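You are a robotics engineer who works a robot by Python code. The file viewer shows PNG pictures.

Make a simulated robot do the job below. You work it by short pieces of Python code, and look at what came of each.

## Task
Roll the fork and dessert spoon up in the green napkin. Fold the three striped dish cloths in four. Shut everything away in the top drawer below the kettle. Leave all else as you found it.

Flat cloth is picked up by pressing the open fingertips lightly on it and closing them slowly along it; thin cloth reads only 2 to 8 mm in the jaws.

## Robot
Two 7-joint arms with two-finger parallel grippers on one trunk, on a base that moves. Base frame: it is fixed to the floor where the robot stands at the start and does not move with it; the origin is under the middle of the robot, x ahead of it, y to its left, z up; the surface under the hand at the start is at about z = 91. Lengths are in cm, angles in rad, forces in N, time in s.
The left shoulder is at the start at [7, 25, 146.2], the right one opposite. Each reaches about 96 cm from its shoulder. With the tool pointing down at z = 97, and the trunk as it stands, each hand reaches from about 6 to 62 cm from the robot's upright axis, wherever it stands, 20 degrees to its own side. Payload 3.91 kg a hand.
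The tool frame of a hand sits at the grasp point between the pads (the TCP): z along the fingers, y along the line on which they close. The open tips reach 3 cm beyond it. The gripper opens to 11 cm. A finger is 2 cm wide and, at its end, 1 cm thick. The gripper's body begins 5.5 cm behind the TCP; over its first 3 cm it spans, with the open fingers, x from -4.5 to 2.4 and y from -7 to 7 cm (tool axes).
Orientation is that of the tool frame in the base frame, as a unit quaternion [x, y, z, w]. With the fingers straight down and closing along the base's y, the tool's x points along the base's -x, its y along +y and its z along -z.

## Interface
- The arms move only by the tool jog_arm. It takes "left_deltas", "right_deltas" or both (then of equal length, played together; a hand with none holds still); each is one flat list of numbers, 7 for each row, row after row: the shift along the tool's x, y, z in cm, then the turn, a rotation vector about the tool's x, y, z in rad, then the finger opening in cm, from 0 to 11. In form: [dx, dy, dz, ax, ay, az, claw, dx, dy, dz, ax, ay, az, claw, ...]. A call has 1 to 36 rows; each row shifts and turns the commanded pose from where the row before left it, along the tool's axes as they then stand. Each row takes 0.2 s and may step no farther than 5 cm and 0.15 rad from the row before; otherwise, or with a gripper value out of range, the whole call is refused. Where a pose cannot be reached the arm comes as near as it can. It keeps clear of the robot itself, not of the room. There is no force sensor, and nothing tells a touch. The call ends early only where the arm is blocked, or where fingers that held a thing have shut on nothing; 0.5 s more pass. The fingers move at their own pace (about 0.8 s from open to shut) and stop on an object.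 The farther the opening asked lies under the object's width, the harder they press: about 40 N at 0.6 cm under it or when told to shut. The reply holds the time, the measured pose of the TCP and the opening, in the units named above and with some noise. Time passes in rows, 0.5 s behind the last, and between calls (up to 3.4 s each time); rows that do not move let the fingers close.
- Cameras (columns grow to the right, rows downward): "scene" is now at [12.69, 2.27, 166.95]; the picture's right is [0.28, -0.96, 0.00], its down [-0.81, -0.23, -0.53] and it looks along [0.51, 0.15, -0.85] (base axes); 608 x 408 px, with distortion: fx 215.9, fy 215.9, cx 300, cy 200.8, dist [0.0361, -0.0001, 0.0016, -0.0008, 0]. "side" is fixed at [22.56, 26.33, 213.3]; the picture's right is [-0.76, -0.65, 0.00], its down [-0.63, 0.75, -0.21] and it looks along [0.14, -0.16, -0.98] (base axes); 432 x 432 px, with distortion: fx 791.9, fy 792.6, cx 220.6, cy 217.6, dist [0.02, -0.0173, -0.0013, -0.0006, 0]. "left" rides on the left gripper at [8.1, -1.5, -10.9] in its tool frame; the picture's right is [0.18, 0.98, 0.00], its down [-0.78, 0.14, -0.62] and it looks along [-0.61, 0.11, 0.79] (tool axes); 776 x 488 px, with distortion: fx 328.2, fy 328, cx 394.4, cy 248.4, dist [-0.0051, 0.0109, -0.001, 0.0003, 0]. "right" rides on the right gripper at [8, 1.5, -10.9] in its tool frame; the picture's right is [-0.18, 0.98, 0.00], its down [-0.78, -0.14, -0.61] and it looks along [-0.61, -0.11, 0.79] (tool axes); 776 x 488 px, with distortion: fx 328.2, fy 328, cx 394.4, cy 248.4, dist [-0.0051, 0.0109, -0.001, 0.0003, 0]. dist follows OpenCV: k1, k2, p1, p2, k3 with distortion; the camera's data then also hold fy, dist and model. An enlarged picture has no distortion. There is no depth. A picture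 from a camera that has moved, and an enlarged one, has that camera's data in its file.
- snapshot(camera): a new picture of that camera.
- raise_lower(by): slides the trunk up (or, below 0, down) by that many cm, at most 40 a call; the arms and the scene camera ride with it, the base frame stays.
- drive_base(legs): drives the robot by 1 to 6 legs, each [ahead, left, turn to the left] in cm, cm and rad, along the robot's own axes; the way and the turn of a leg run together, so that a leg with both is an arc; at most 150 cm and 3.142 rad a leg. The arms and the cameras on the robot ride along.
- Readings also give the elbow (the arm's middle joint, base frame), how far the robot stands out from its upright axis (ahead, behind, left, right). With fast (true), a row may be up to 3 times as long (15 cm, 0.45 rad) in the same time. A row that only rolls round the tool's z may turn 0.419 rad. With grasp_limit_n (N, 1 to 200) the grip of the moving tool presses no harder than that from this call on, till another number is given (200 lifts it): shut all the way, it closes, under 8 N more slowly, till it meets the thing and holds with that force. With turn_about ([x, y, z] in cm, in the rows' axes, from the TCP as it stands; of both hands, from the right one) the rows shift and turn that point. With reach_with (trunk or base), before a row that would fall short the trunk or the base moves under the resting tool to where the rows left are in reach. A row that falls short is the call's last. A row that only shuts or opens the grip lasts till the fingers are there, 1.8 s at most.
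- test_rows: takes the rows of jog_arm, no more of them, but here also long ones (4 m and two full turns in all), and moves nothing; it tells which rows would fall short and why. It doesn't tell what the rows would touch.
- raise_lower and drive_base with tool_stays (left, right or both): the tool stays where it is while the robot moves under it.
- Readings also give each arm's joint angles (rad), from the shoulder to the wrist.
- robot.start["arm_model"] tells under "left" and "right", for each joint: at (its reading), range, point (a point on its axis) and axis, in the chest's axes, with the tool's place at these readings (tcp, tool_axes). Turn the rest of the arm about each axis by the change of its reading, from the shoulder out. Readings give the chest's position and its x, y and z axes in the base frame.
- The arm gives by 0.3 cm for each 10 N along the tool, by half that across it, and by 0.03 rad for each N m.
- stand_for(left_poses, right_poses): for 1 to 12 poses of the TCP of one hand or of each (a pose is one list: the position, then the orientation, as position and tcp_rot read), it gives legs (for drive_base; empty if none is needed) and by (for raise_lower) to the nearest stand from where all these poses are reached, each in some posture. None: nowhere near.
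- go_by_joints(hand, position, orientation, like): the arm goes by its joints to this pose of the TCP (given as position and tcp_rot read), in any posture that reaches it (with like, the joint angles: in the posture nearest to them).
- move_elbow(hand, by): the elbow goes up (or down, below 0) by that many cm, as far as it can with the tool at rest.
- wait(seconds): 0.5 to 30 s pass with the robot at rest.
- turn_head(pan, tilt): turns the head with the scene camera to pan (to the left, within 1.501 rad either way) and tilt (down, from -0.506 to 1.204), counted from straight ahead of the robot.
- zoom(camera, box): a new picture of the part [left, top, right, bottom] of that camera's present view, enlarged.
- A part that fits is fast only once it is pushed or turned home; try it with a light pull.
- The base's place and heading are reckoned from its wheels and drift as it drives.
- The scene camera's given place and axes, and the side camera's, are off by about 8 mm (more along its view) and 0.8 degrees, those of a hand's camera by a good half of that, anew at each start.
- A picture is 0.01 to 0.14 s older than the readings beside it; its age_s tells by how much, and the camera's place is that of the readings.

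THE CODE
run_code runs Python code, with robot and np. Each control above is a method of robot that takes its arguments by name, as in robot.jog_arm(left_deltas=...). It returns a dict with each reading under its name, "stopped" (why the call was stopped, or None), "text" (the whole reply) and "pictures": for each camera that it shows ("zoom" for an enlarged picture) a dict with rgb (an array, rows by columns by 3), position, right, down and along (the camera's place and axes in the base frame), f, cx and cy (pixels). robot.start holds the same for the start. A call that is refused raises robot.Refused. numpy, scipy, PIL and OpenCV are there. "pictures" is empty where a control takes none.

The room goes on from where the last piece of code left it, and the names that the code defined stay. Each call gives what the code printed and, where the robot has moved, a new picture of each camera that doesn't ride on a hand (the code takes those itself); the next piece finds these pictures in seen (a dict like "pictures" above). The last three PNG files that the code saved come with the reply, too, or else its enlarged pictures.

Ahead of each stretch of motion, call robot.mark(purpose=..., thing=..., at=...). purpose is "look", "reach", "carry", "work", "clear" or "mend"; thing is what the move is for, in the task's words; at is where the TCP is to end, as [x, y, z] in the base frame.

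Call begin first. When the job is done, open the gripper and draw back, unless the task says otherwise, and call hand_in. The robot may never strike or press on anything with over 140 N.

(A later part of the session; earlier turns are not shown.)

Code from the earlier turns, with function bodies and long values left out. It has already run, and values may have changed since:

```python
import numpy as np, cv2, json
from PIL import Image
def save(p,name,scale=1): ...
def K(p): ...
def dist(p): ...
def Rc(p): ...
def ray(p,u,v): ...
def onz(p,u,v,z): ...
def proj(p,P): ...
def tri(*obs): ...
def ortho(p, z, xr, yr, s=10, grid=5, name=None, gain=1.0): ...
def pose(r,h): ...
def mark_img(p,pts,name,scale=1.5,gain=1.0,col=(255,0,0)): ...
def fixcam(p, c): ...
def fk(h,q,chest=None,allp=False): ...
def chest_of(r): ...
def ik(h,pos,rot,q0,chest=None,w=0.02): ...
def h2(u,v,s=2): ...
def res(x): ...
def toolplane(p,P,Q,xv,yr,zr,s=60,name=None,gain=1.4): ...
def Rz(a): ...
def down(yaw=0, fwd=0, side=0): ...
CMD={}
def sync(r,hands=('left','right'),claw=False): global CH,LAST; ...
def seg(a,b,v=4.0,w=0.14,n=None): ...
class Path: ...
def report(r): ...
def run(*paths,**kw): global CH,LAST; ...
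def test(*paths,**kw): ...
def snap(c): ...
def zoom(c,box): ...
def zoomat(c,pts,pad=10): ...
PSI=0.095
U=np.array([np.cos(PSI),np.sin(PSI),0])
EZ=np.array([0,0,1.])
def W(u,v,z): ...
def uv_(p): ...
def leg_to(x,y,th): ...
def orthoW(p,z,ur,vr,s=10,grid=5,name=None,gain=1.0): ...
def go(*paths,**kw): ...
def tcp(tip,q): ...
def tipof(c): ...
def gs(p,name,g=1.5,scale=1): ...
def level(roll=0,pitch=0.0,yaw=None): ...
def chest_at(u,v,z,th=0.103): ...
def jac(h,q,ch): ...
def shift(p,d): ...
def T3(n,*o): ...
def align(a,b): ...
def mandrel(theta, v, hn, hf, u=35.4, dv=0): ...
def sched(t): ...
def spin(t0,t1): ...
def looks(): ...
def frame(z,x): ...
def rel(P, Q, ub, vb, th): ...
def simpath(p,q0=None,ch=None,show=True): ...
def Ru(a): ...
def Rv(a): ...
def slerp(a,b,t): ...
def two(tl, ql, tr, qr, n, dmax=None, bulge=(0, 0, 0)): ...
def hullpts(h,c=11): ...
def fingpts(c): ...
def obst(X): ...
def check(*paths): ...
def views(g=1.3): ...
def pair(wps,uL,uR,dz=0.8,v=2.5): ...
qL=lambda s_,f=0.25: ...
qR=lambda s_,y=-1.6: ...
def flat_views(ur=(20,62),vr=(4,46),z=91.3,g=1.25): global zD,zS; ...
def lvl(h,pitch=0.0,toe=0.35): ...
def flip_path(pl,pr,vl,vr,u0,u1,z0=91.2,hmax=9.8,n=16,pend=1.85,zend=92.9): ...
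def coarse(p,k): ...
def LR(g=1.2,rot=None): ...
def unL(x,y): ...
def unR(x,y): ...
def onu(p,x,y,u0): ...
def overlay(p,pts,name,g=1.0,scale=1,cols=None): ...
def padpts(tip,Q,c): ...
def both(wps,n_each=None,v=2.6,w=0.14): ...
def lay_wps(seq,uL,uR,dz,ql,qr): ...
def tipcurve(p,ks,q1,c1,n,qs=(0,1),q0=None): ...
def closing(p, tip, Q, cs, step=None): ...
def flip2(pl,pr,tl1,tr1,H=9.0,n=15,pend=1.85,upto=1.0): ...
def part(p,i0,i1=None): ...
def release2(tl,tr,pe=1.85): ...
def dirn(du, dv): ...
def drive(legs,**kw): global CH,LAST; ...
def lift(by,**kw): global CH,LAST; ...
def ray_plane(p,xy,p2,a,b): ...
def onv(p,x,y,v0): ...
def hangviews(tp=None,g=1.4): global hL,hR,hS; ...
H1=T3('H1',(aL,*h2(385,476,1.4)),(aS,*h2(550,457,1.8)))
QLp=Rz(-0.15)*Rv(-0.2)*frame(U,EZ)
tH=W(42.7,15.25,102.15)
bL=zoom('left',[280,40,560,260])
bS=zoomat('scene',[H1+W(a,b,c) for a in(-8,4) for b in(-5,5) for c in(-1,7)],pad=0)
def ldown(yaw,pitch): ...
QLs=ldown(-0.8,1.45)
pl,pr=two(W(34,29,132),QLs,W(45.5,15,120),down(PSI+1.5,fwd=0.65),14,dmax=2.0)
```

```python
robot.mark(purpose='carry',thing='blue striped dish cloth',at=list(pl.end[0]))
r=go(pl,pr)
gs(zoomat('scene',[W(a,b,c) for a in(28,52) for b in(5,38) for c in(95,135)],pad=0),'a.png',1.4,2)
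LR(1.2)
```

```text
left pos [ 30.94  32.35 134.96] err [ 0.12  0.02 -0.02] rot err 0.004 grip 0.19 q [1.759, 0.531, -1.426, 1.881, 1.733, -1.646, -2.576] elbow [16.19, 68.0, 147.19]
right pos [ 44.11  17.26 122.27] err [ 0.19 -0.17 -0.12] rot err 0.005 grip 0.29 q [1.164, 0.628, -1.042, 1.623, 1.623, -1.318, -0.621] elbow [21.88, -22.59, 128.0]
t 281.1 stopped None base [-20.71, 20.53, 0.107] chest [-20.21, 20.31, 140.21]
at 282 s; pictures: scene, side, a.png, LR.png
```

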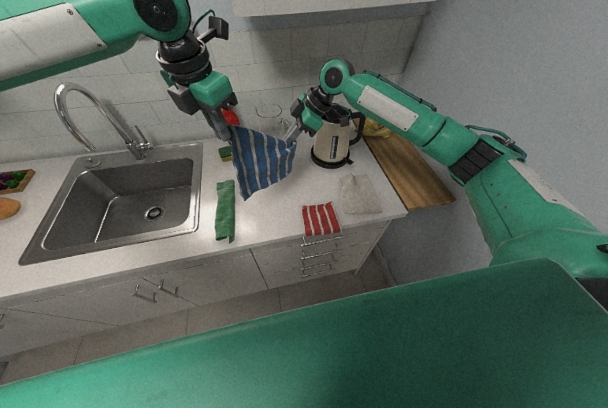

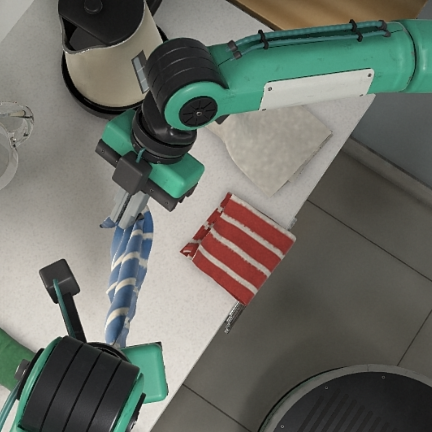

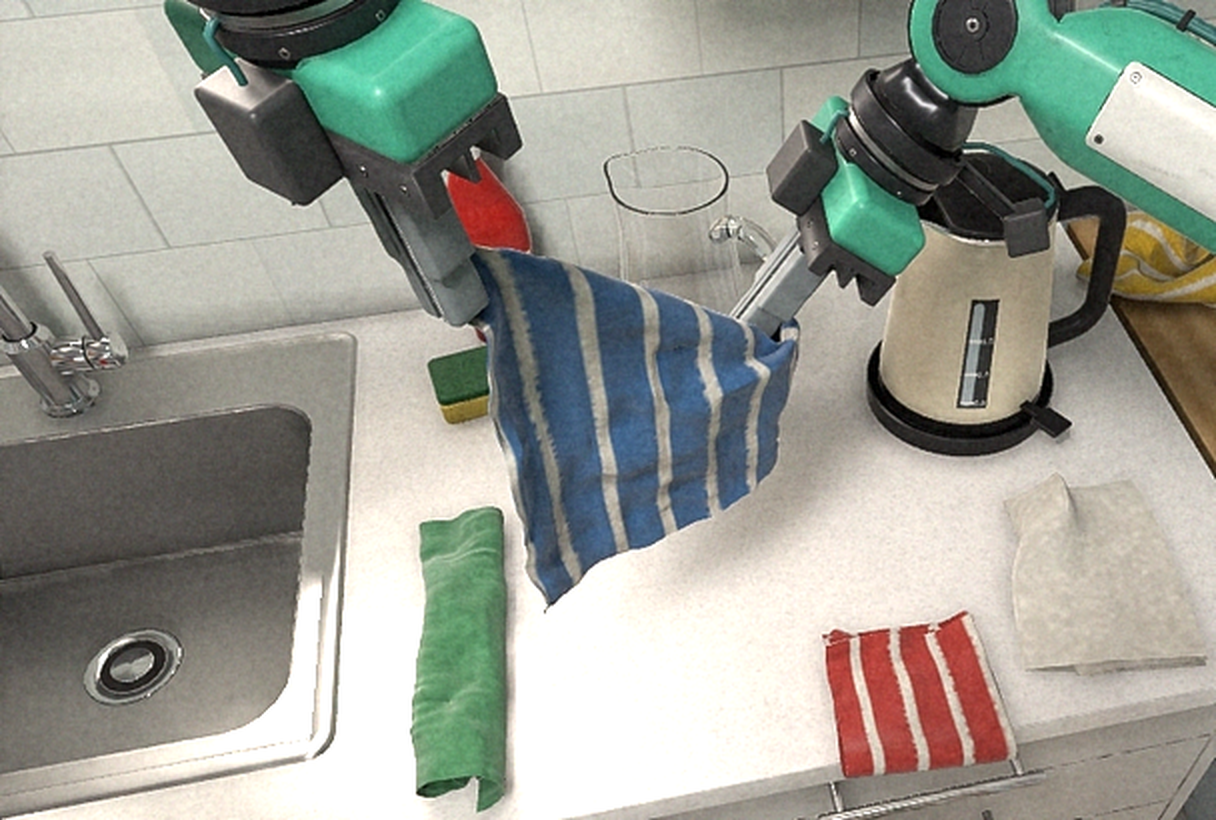

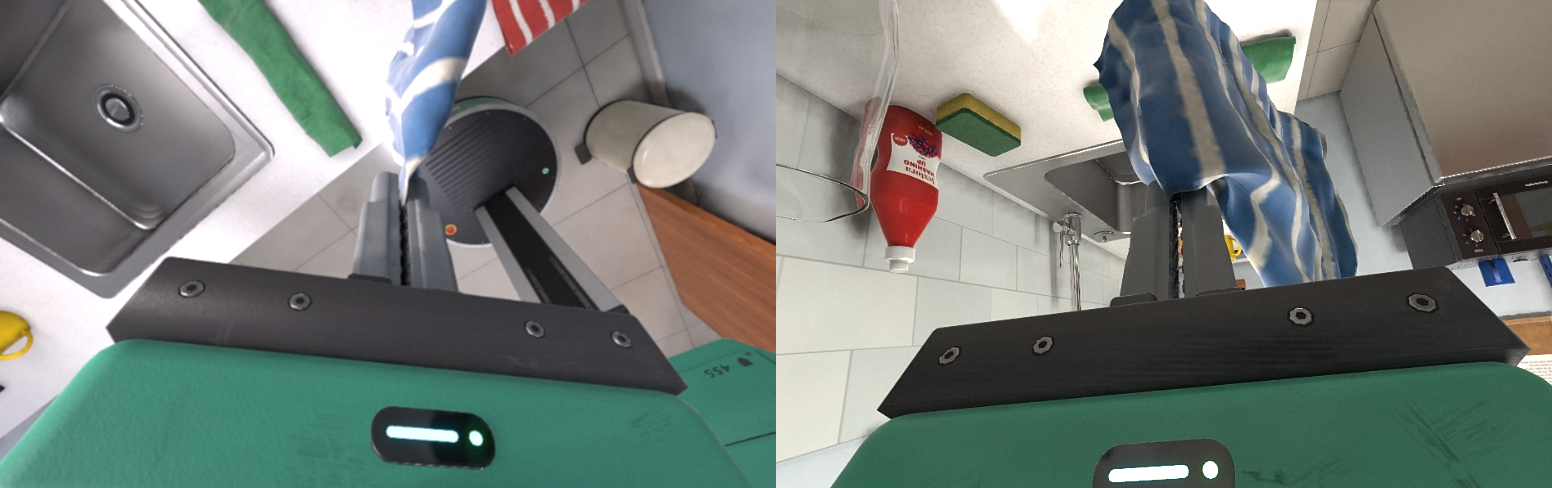

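```python
Q0=CMD['right'][1]; t0=tipof(CMD['right'])
pr=Path('right').to(tcp(t0+W(-0.3,0.3,-0.6),Q0),Q0,1.2,n=1).to(tcp(t0+W(-0.6,0.6,-1.4),Q0),Q0,2.6,n=1).to(tcp(t0+W(-0.6,0.3,-2.0),Q0),Q0,3.8,n=1)
tipcurve(pr,[tipof(pr.end),W(44.5,13,116),W(44,11,113)],down(PSI+1.7,fwd=0.85),4.0,4)
check(pr)
robot.mark(purpose='reach',thing='blue striped dish cloth',at=list(pr.end[0]))
r=go(pr)
r=robot.wait(seconds=1.5)
def hang2(g=1.3):
    global hS,hR,hD,hL
    tp=uv_(tipof(CMD['left']))
    pts=[W(tp[0]+a,tp[1]+b,tp[2]+c) for a in(-9,9) for b in(-9,9) for c in(-8,-37)]
    hS=zoomat('scene',pts,pad=0); hR=snap('right'); hL=zoom('left',[200,0,600,250])
    gs(hS,'a.png',g,2); gs(hR,'b.png',g,1.5); gs(hL,'c.png',1.0,1.4)
hang2()
```

```text
right {}
left pos [ 30.94  32.31 134.97] err [ 0.12 -0.02 -0.01] rot err 0.002 grip 0.19 q [1.772, 0.532, -1.442, 1.881, 1.74, -1.635, -2.578] elbow [16.09, 68.0, 147.62]
right pos [ 43.31  12.82 114.91] err [ 0.05 -0.11 -0.07] rot err 0.003 grip 4.09 q [0.97, 0.689, -0.969, 1.518, 1.841, -1.288, -1.091] elbow [18.1, -24.99, 123.1]
t 284.1 stopped None base [-20.71, 20.53, 0.107] chest [-20.23, 20.27, 140.19]
at 286 s; pictures: scene, side, a.png, b.png, c.png
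```

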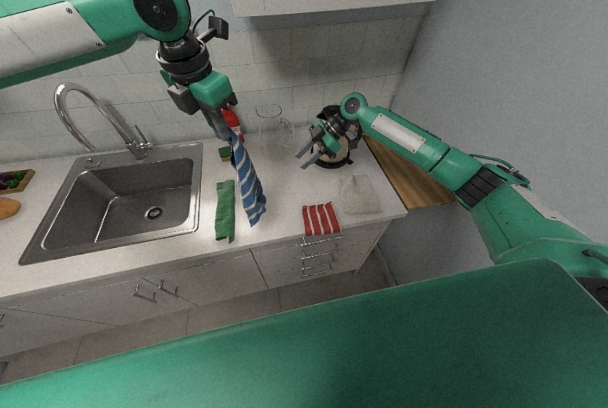

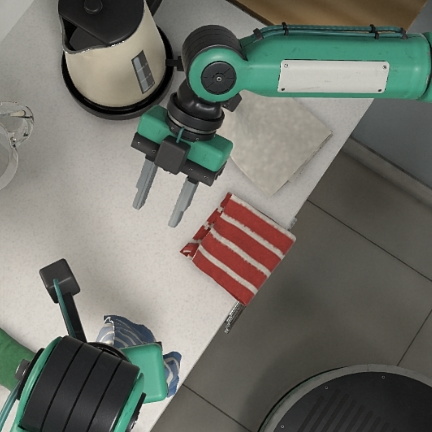

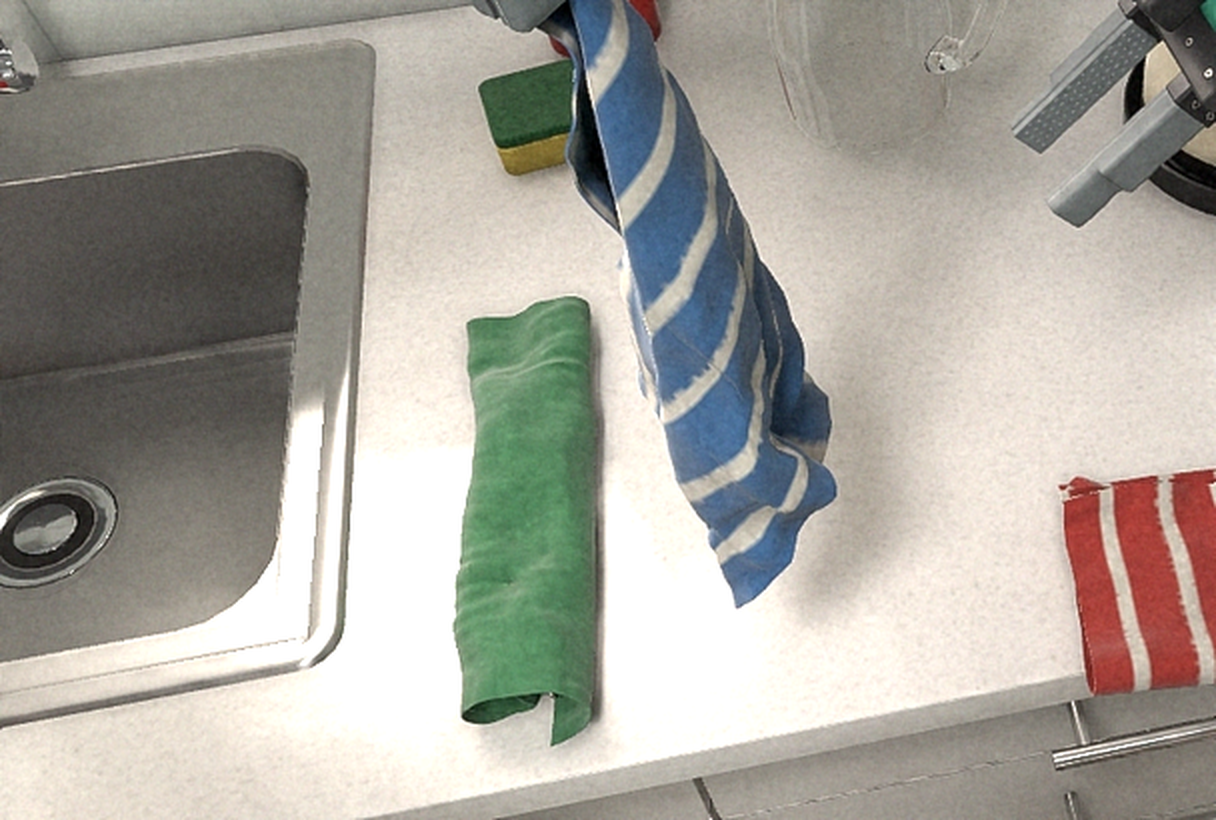

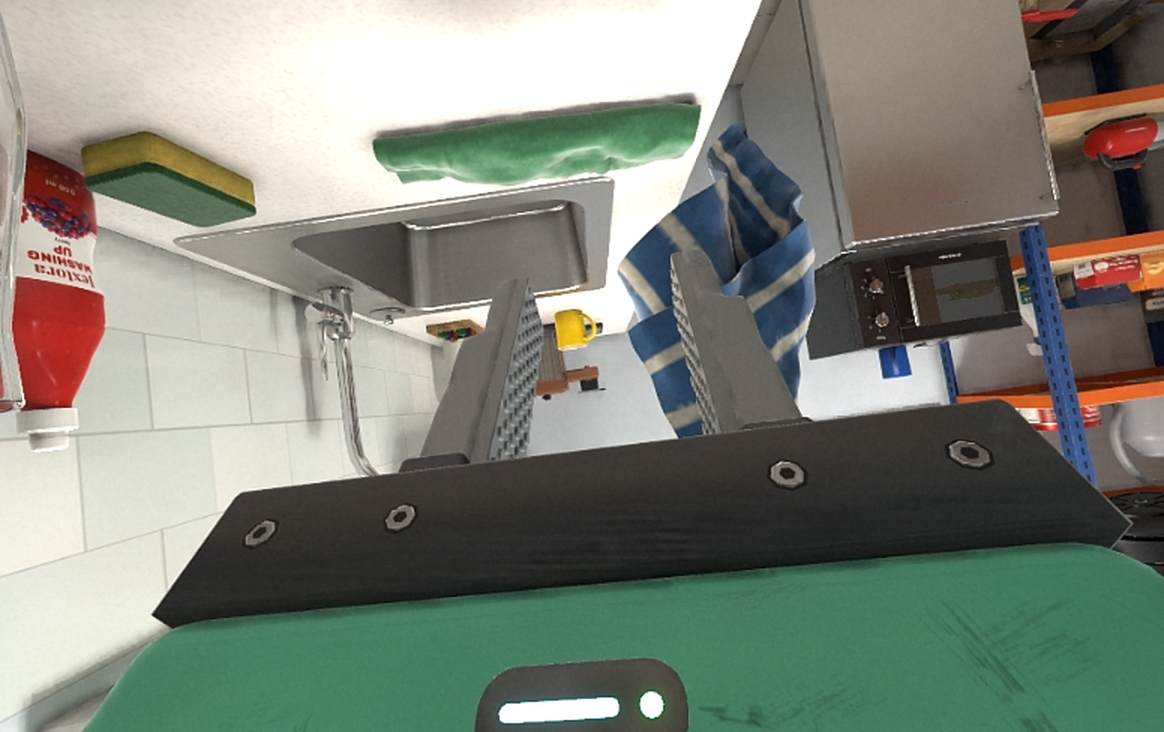

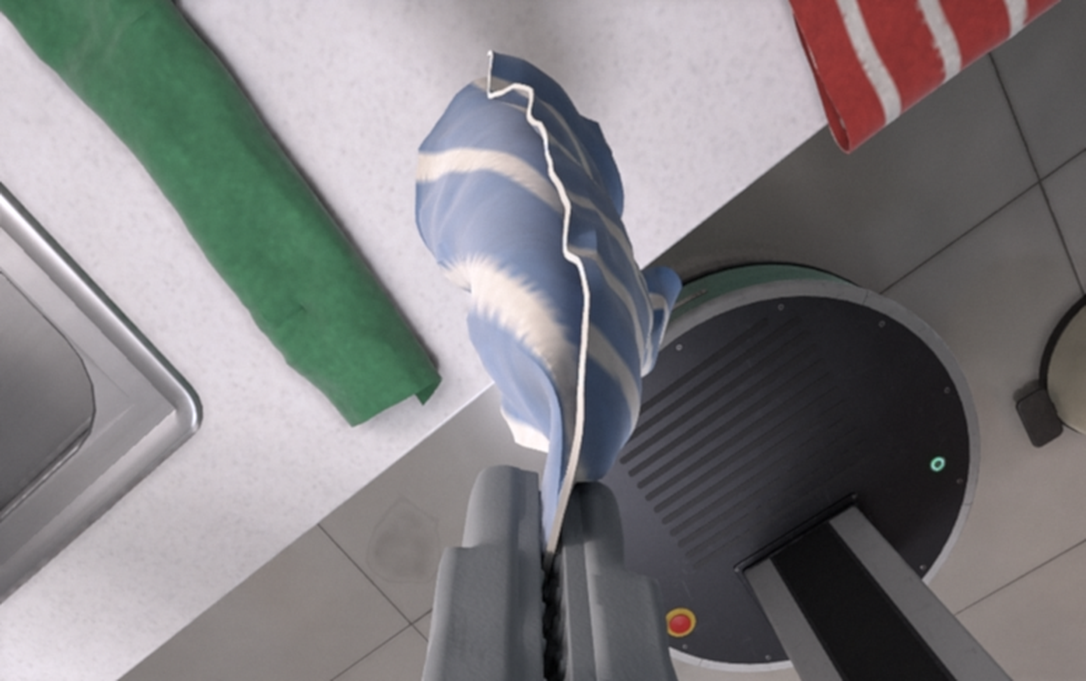

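```python
hang2()
for zz in(106,108,110): print(uv_(onz(hL,*h2(490,52,1.4),zz)).round(1))
X=onz(hL,*h2(490,52,1.4),108)
bx=[X+W(a,b,c) for a in(-7,5) for b in(-6,6) for c in(-7,7)]
aS=zoomat('scene',bx,pad=0); aR=zoomat('right',bx,pad=0)
ln=[onz(hL,*h2(490,52,1.4),zz) for zz in(104,106,108,110,112)]
overlay(aS,ln,'a.png',1.3,1.8); overlay(aR,ln,'b.png',1.5,1.4)
```

```text
[ 41.5  25.  106. ]
[ 41.3  25.1 108. ]
[ 41.2  25.1 110. ]
at 290 s; pictures: c.png, a.png, b.png
```

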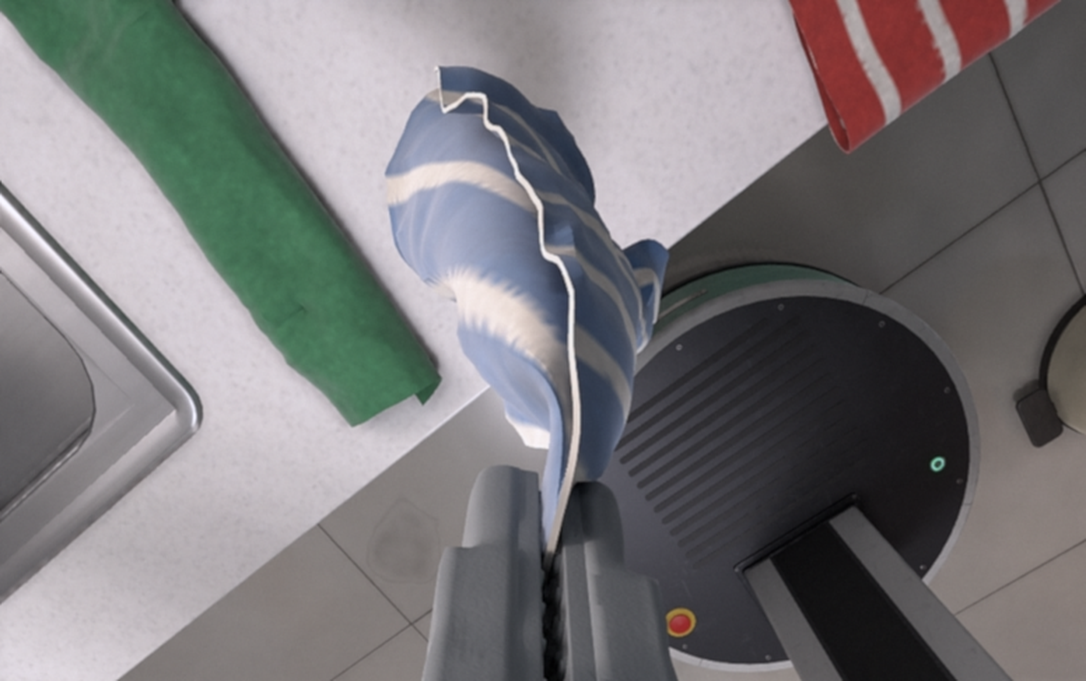

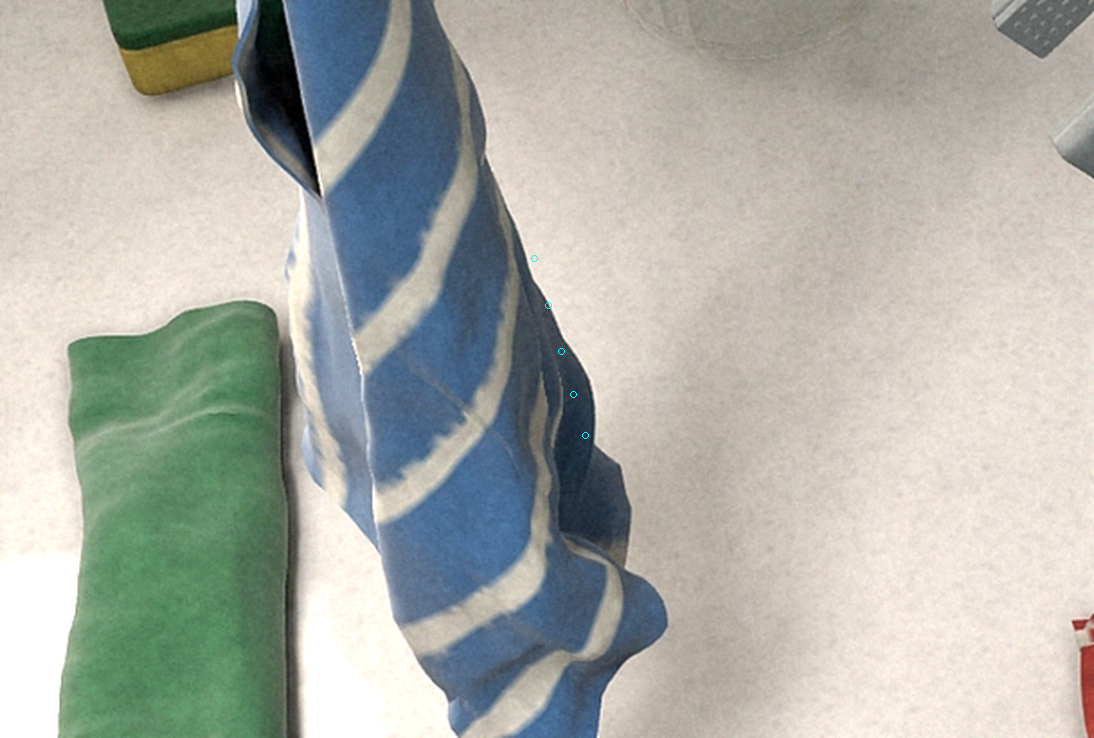

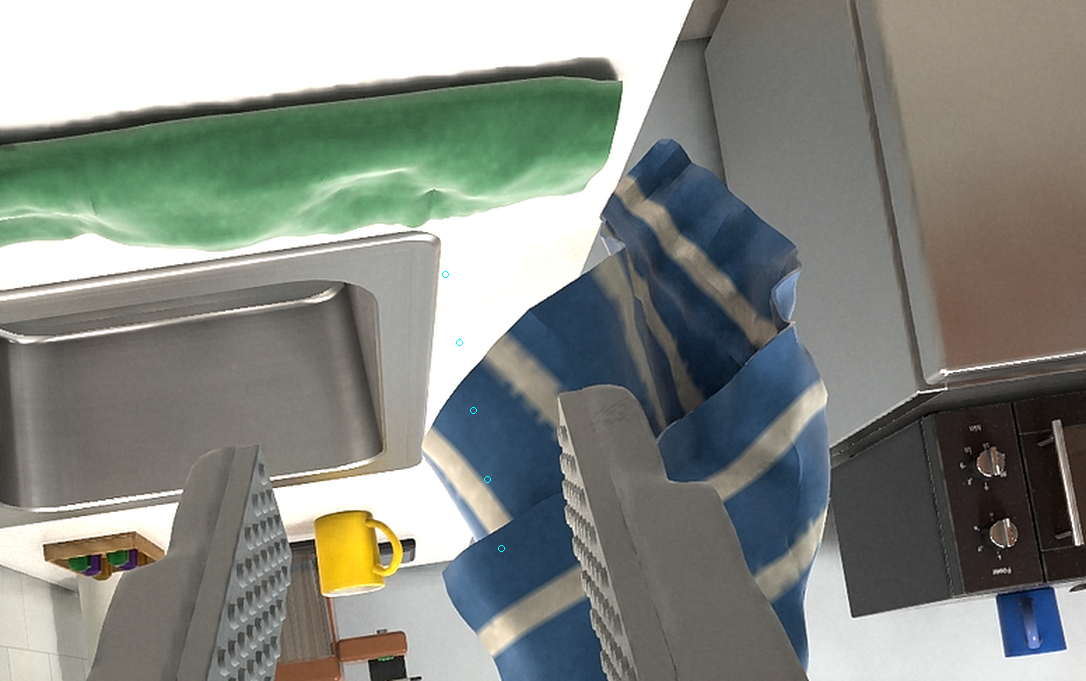

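```python
T1=T3('T1',(hL,*h2(437,67,1.4)),(aR,*h2(443,570,1.4)))
T3('stripe1 at edge',(hL,*h2(442,105,1.4)),(aR,*h2(485,645,1.4)))
T3('bottom',(hS,*h2(738,607,2)),(aR,*h2(668,140,1.4)))
aL=zoom('left',[330,0,440,70]); gs(aL,'a.png',1.0,1.4)
bx=[T1+W(a,b,c) for a in(-9,4) for b in(-6,6) for c in(-14,8)]
aR2=zoomat('right',bx,pad=0); Image.fromarray(np.clip(np.rot90(aR2['rgb'],2)*1.8,0,255).astype(np.uint8)).resize((1086,682),Image.LANCZOS).save('b.png')
aD=zoomat('side',[T1+W(a,b,c) for a in(-12,4) for b in(-6,8) for c in(-14,4)],pad=0); overlay(aD,[T1],'c.png',1.3,1.7)
```

```text
T1 [ 42.2  26.8 112.1] [0.46, 0.46]
stripe1 at edge [ 41.2  27.2 114.5] [0.49, 0.49]
bottom [32.9 28.5 98.6] [0.55, 0.55]
at 290 s; pictures: a.png, b.png, c.png
```

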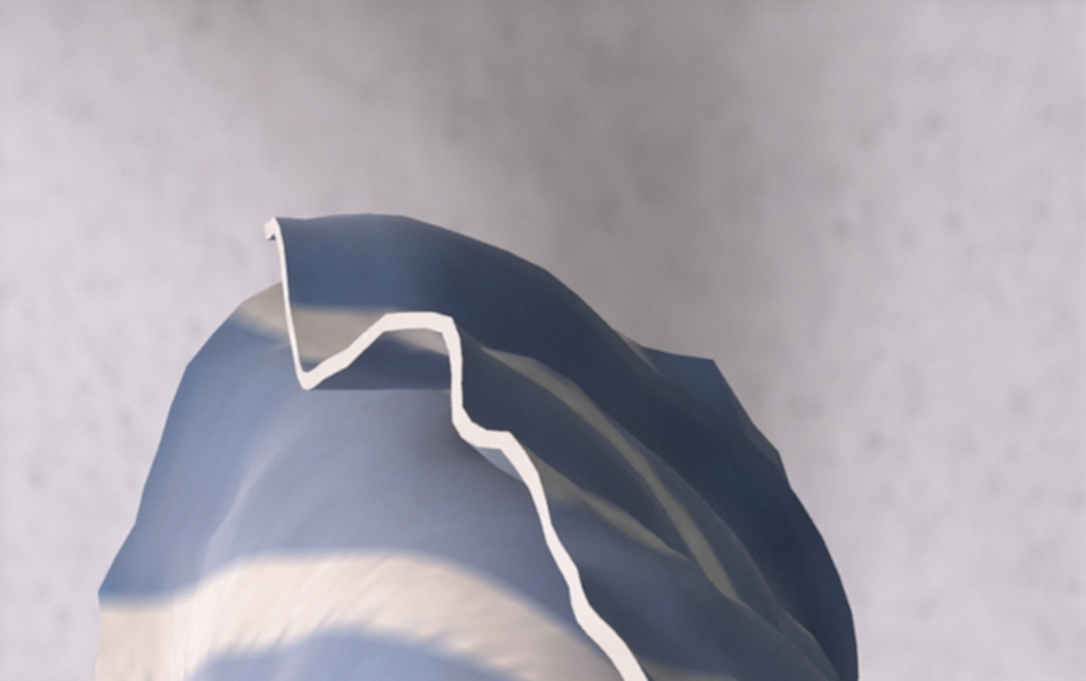

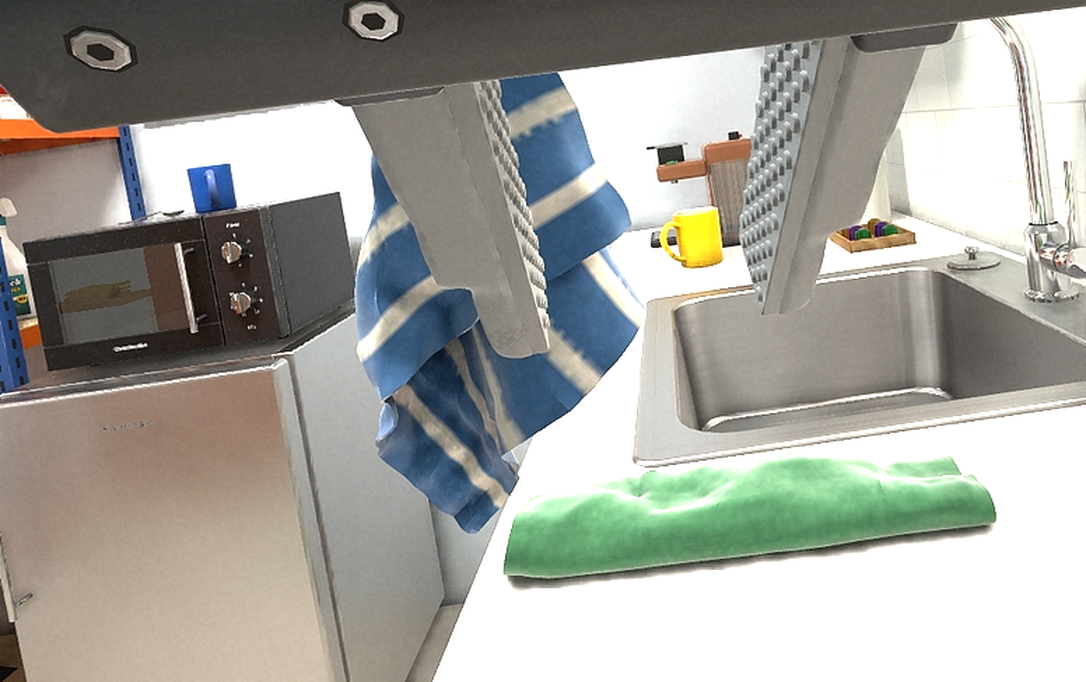

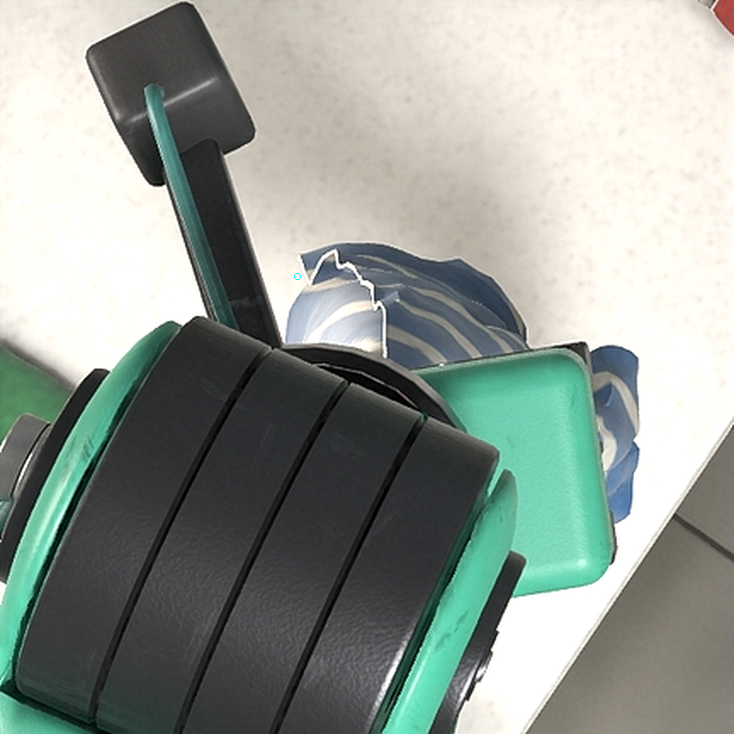

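```python
QLs2=ldown(2.34,1.75)
pl=Path('left'); t0=tipof(pl.end); n=22
for t in np.arange(1,n+1)/n:
    q=ldown(-0.8+3.14*t,1.45+0.3*t); pl.L.append((tcp(t0+(W(46,24,132)-t0)*(3*t*t-2*t**3),q),q,0))
def rlev(yaw,pitch): return Rz(yaw)*Rv(pitch)*frame(U,-EZ)   # level, camera below
QRp=rlev(0.75,-0.4)
print((CMD['right'][1].inv()*QRp).magnitude())
pr=Path('right'); tipcurve(pr,[tipof(pr.end),W(36,10,112),W(30,16,108.5)],QRp,4.0,16)
test(pl,pr); simpath(pl); simpath(pr); check(pl,pr)
```

```text
1.4355540700025164
every row is in reach
[ 1.78  0.53 -1.46  1.87  1.74 -1.64 -2.45] e0.0 elbow [ 23.  66. 148.] wrist [ 32.  30. 154.]
[ 1.82  0.47 -1.51  1.78  1.77 -1.67 -1.91] e0.0 elbow [ 23.  64. 149.] wrist [ 34.  28. 154.]
[ 1.83  0.4  -1.56  1.63  1.82 -1.67 -1.43] e0.0 elbow [ 24.  61. 150.] wrist [ 38.  27. 154.]
[ 1.84  0.36 -1.59  1.49  1.86 -1.63 -0.95] e0.0 elbow [ 25.  59. 150.] wrist [ 42.  27. 154.]
[ 1.85  0.33 -1.62  1.42  1.87 -1.55 -0.44] e0.0 elbow [ 25.  59. 151.] wrist [ 44.  27. 154.]
[ 1.88  0.34 -1.67  1.43  1.84 -1.45  0.14] e0.0 elbow [ 25.  59. 152.] wrist [ 44.  27. 154.]
[ 1.89  0.34 -1.69  1.45  1.82 -1.42  0.29] e0.0 elbow [ 25.  59. 152.] wrist [ 43.  27. 154.]
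[ 0.9   0.73 -0.93  1.59  1.86 -1.19 -1.09] e0.0 elbow [ 14. -28. 122.] wrist [ 44.  -7. 126.]
[ 0.58  0.87 -0.78  1.83  1.94 -0.8  -1.16] e0.0 elbow [  5. -33. 119.] wrist [ 34. -10. 121.]
[ 0.19  0.82 -0.56  1.96  2.08 -0.5  -1.43] e0.0 elbow [ -4. -31. 113.] wrist [ 26. -10. 114.]
[-0.14  0.46 -0.32  1.97  2.2  -0.48 -1.83] e0.0 elbow [-15. -20. 104.] wrist [ 19.  -4. 106.]
[-0.29  0.1  -0.21  1.89  2.3  -0.63 -2.16] e0.0 elbow [-21.  -7. 101.] wrist [ 15.   2. 100.]
[-0.29  0.1  -0.21  1.89  2.3  -0.63 -2.16] e0.0 elbow [-21.  -7. 101.] wrist [ 15.   2. 100.]
[-0.29  0.1  -0.21  1.89  2.3  -0.63 -2.16] e0.0 elbow [-21.  -7. 101.] wrist [ 15.   2. 100.]
left {}
right {'counter': 5.1}
between 26.3
at 290 s; pictures: scene, side
```

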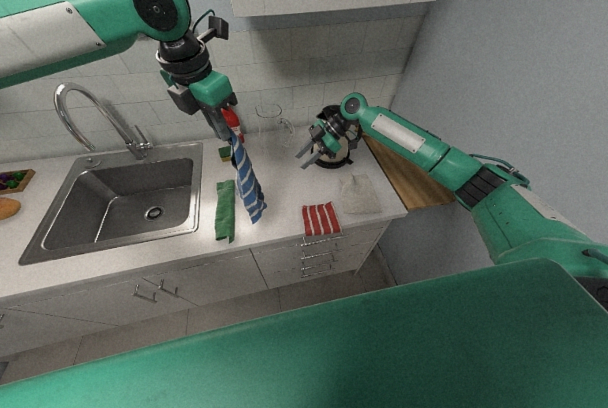

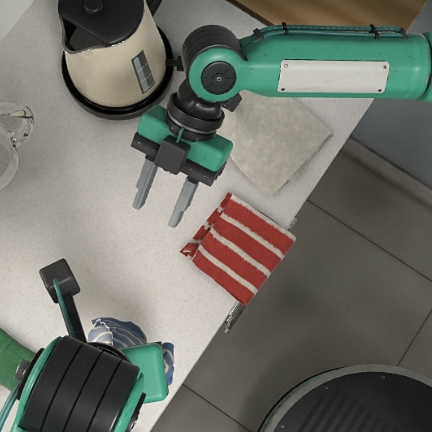

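```python
pl=Path('left'); t0=tipof(pl.end); n=20
for t in np.arange(1,n+1)/n:
    q=ldown(-0.8+2.7*t,1.45+0.3*t); pl.L.append((tcp(t0+(W(46,19,132)-t0)*(3*t*t-2*t**3),q),q,0))
QRp=rlev(0.35,-0.35)
pr=Path('right'); tipcurve(pr,[tipof(pr.end),W(38,9,112),W(33,11,110.5)],down(PSI+0.5,fwd=0.85),4.0,9)
tipcurve(pr,[tipof(pr.end),W(30,16,109.5),W(29.5,20.5,108.5)],QRp,4.0,9)
test(pl,pr); simpath(pr); check(pl,pr)
```

```text
every row is in reach
[ 0.92  0.76 -0.96  1.63  1.78 -1.17 -0.95] e0.0 elbow [ 14. -29. 123.] wrist [ 43.  -6. 127.]
[ 0.73  0.94 -0.93  2.06  1.2  -0.86 -0.11] e0.0 elbow [  6. -34. 122.] wrist [ 29.  -5. 126.]
[ 0.48  0.75 -0.86  2.33  0.38 -1.24  0.69] e0.0 elbow [  4. -29. 114.] wrist [ 18.   3. 125.]
[ 0.08  0.63 -0.84  2.31 -0.44 -0.81  0.9 ] e0.0 elbow [ -7. -25. 107.] wrist [ 11.   6. 115.]
[-0.08  0.41 -0.84  2.02 -1.68 -0.57  1.79] e0.0 elbow [-13. -18. 103.] wrist [ 10.  12. 104.]
[-0.01  0.41 -0.94  1.92 -1.89 -0.72  2.  ] e0.0 elbow [-10. -17. 103.] wrist [ 10.  13. 101.]
left {'cupb': 7.2}
right {'counter': 7.6}
between 21.8
at 290 s; pictures: scene, side
```

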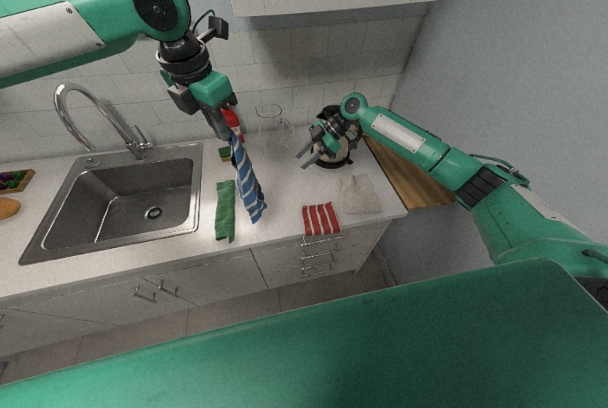

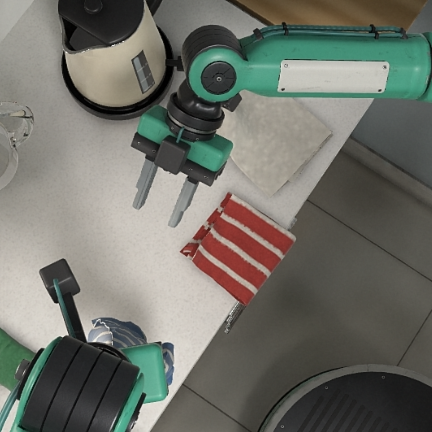

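```python
robot.mark(purpose='reach',thing='blue striped dish cloth',at=list(pr.end[0]))
r=go(pl,pr)
r=robot.wait(seconds=1.0)
```

```text
left pos [ 43.75  23.78 135.01] err [-0.02  0.01  0.06] rot err 0.005 grip 0.19 q [1.85, 0.227, -1.632, 1.337, 1.859, -1.461, -0.143] elbow [20.5, 56.91, 151.01]
right pos [ 24.92  21.93 107.33] err [ 0.04 -0.06 -0.14] rot err 0.003 grip 4.09 q [-0.038, 0.398, -0.909, 1.92, -1.92, -0.693, 2.016] elbow [-9.99, -17.79, 102.82]
t 295.3 stopped None base [-20.71, 20.53, 0.107] chest [-20.36, 20.29, 140.23]
at 296 s; pictures: scene, side
```

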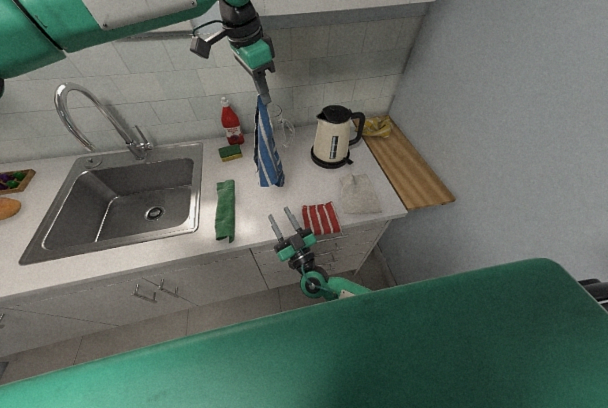

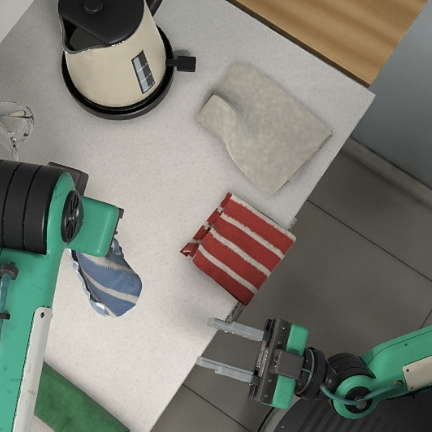

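```python
tp=uv_(tipof(CMD['left']))
pts=[W(tp[0]+a,tp[1]+b,tp[2]+c) for a in(-16,8) for b in(-9,10) for c in(-2,-36)]
hS=zoomat('scene',pts,pad=0); gs(hS,'a.png',1.3,2)
hR=snap('right'); Image.fromarray(np.clip(np.rot90(hR['rgb'],2)*1.3,0,255).astype(np.uint8)).resize((1164,732),Image.LANCZOS).save('b.png')
hL=zoom('left',[200,0,600,250]); gs(hL,'c.png',1.0,1.4)
```

```text
at 297 s; pictures: a.png, b.png, c.png
```

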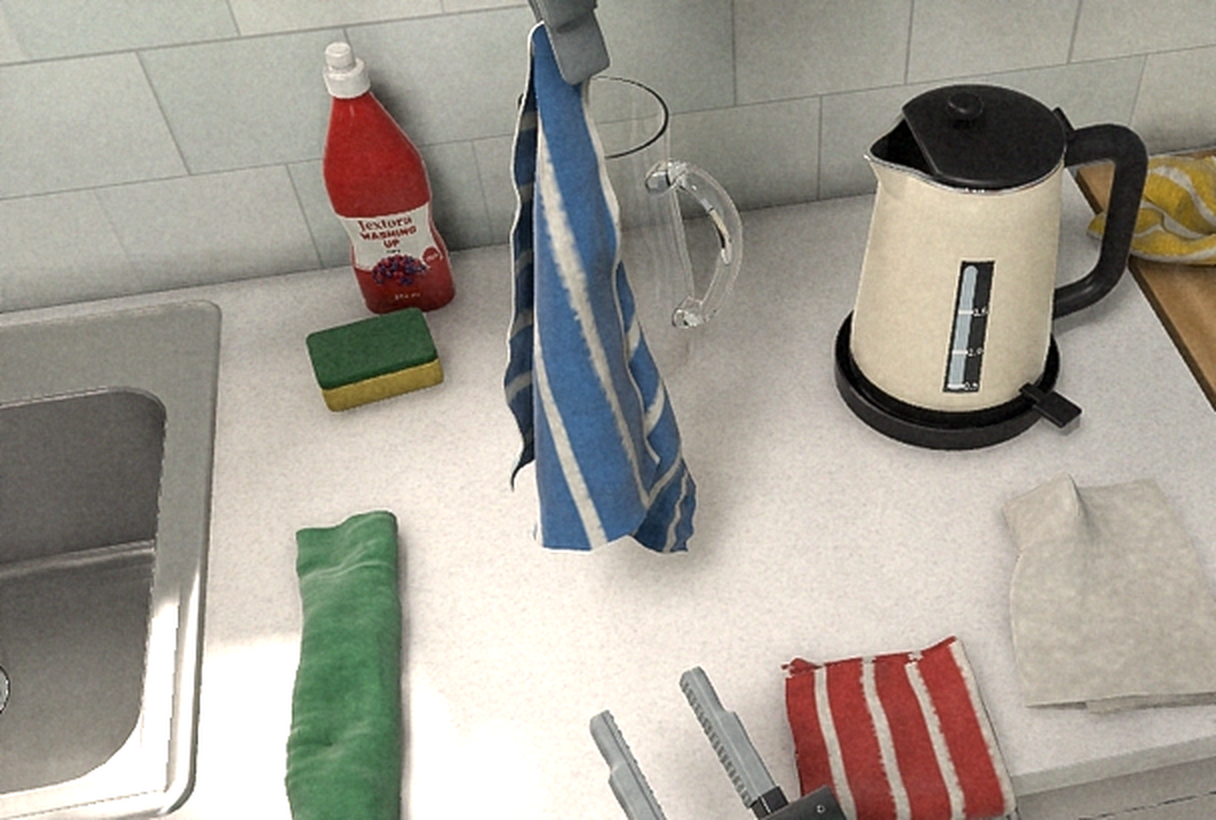

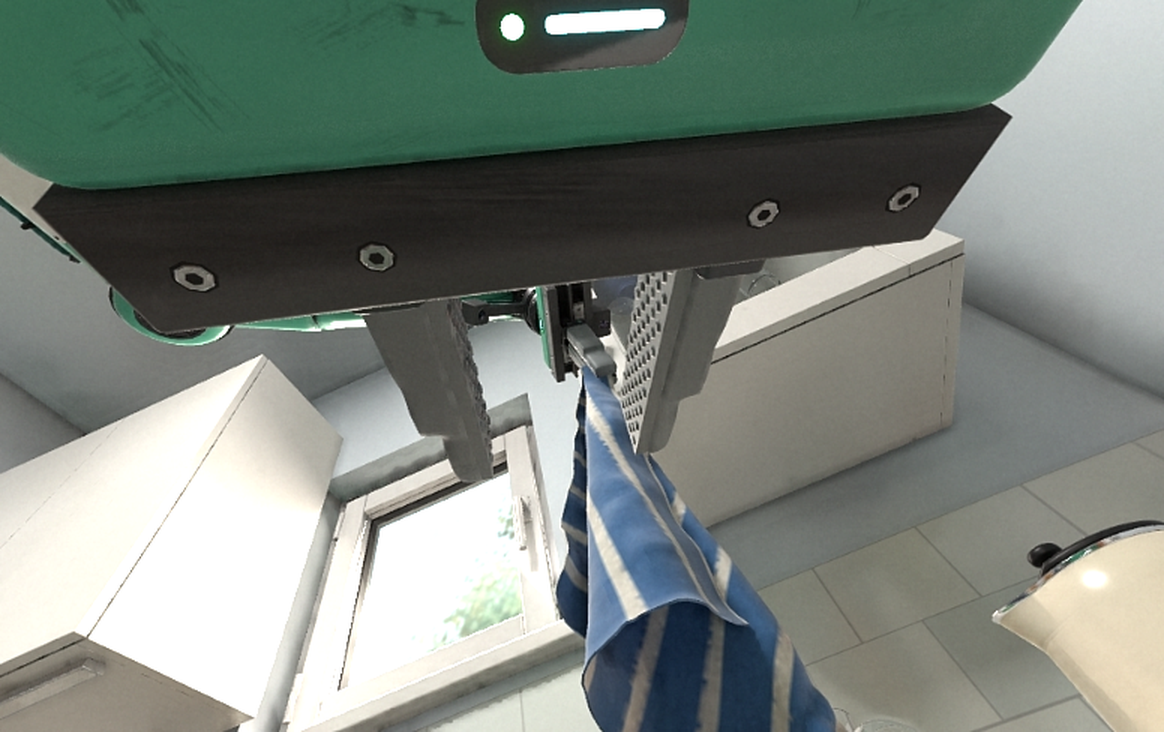

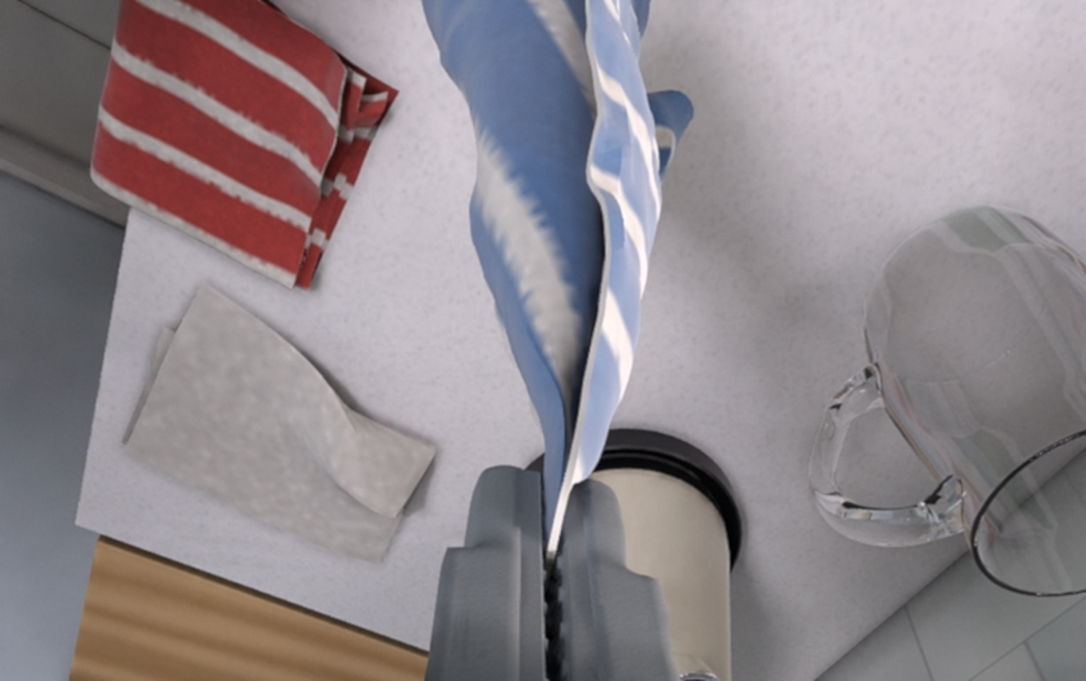

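```python
X=W(40,24.5,111)
bx=[X+W(a,b,c) for a in(-4,5) for b in(-6,4) for c in(-6,5)]
aS=zoomat('scene',bx,pad=0); gs(aS,'a.png',1.5,1.8)
aR=zoomat('right',bx,pad=0); gs(aR,'b.png',1.5,1.4)
aD=zoomat('side',bx,pad=0); gs(aD,'c.png',1.2,1.8)
```

```text
at 297 s; pictures: a.png, b.png, c.png
```

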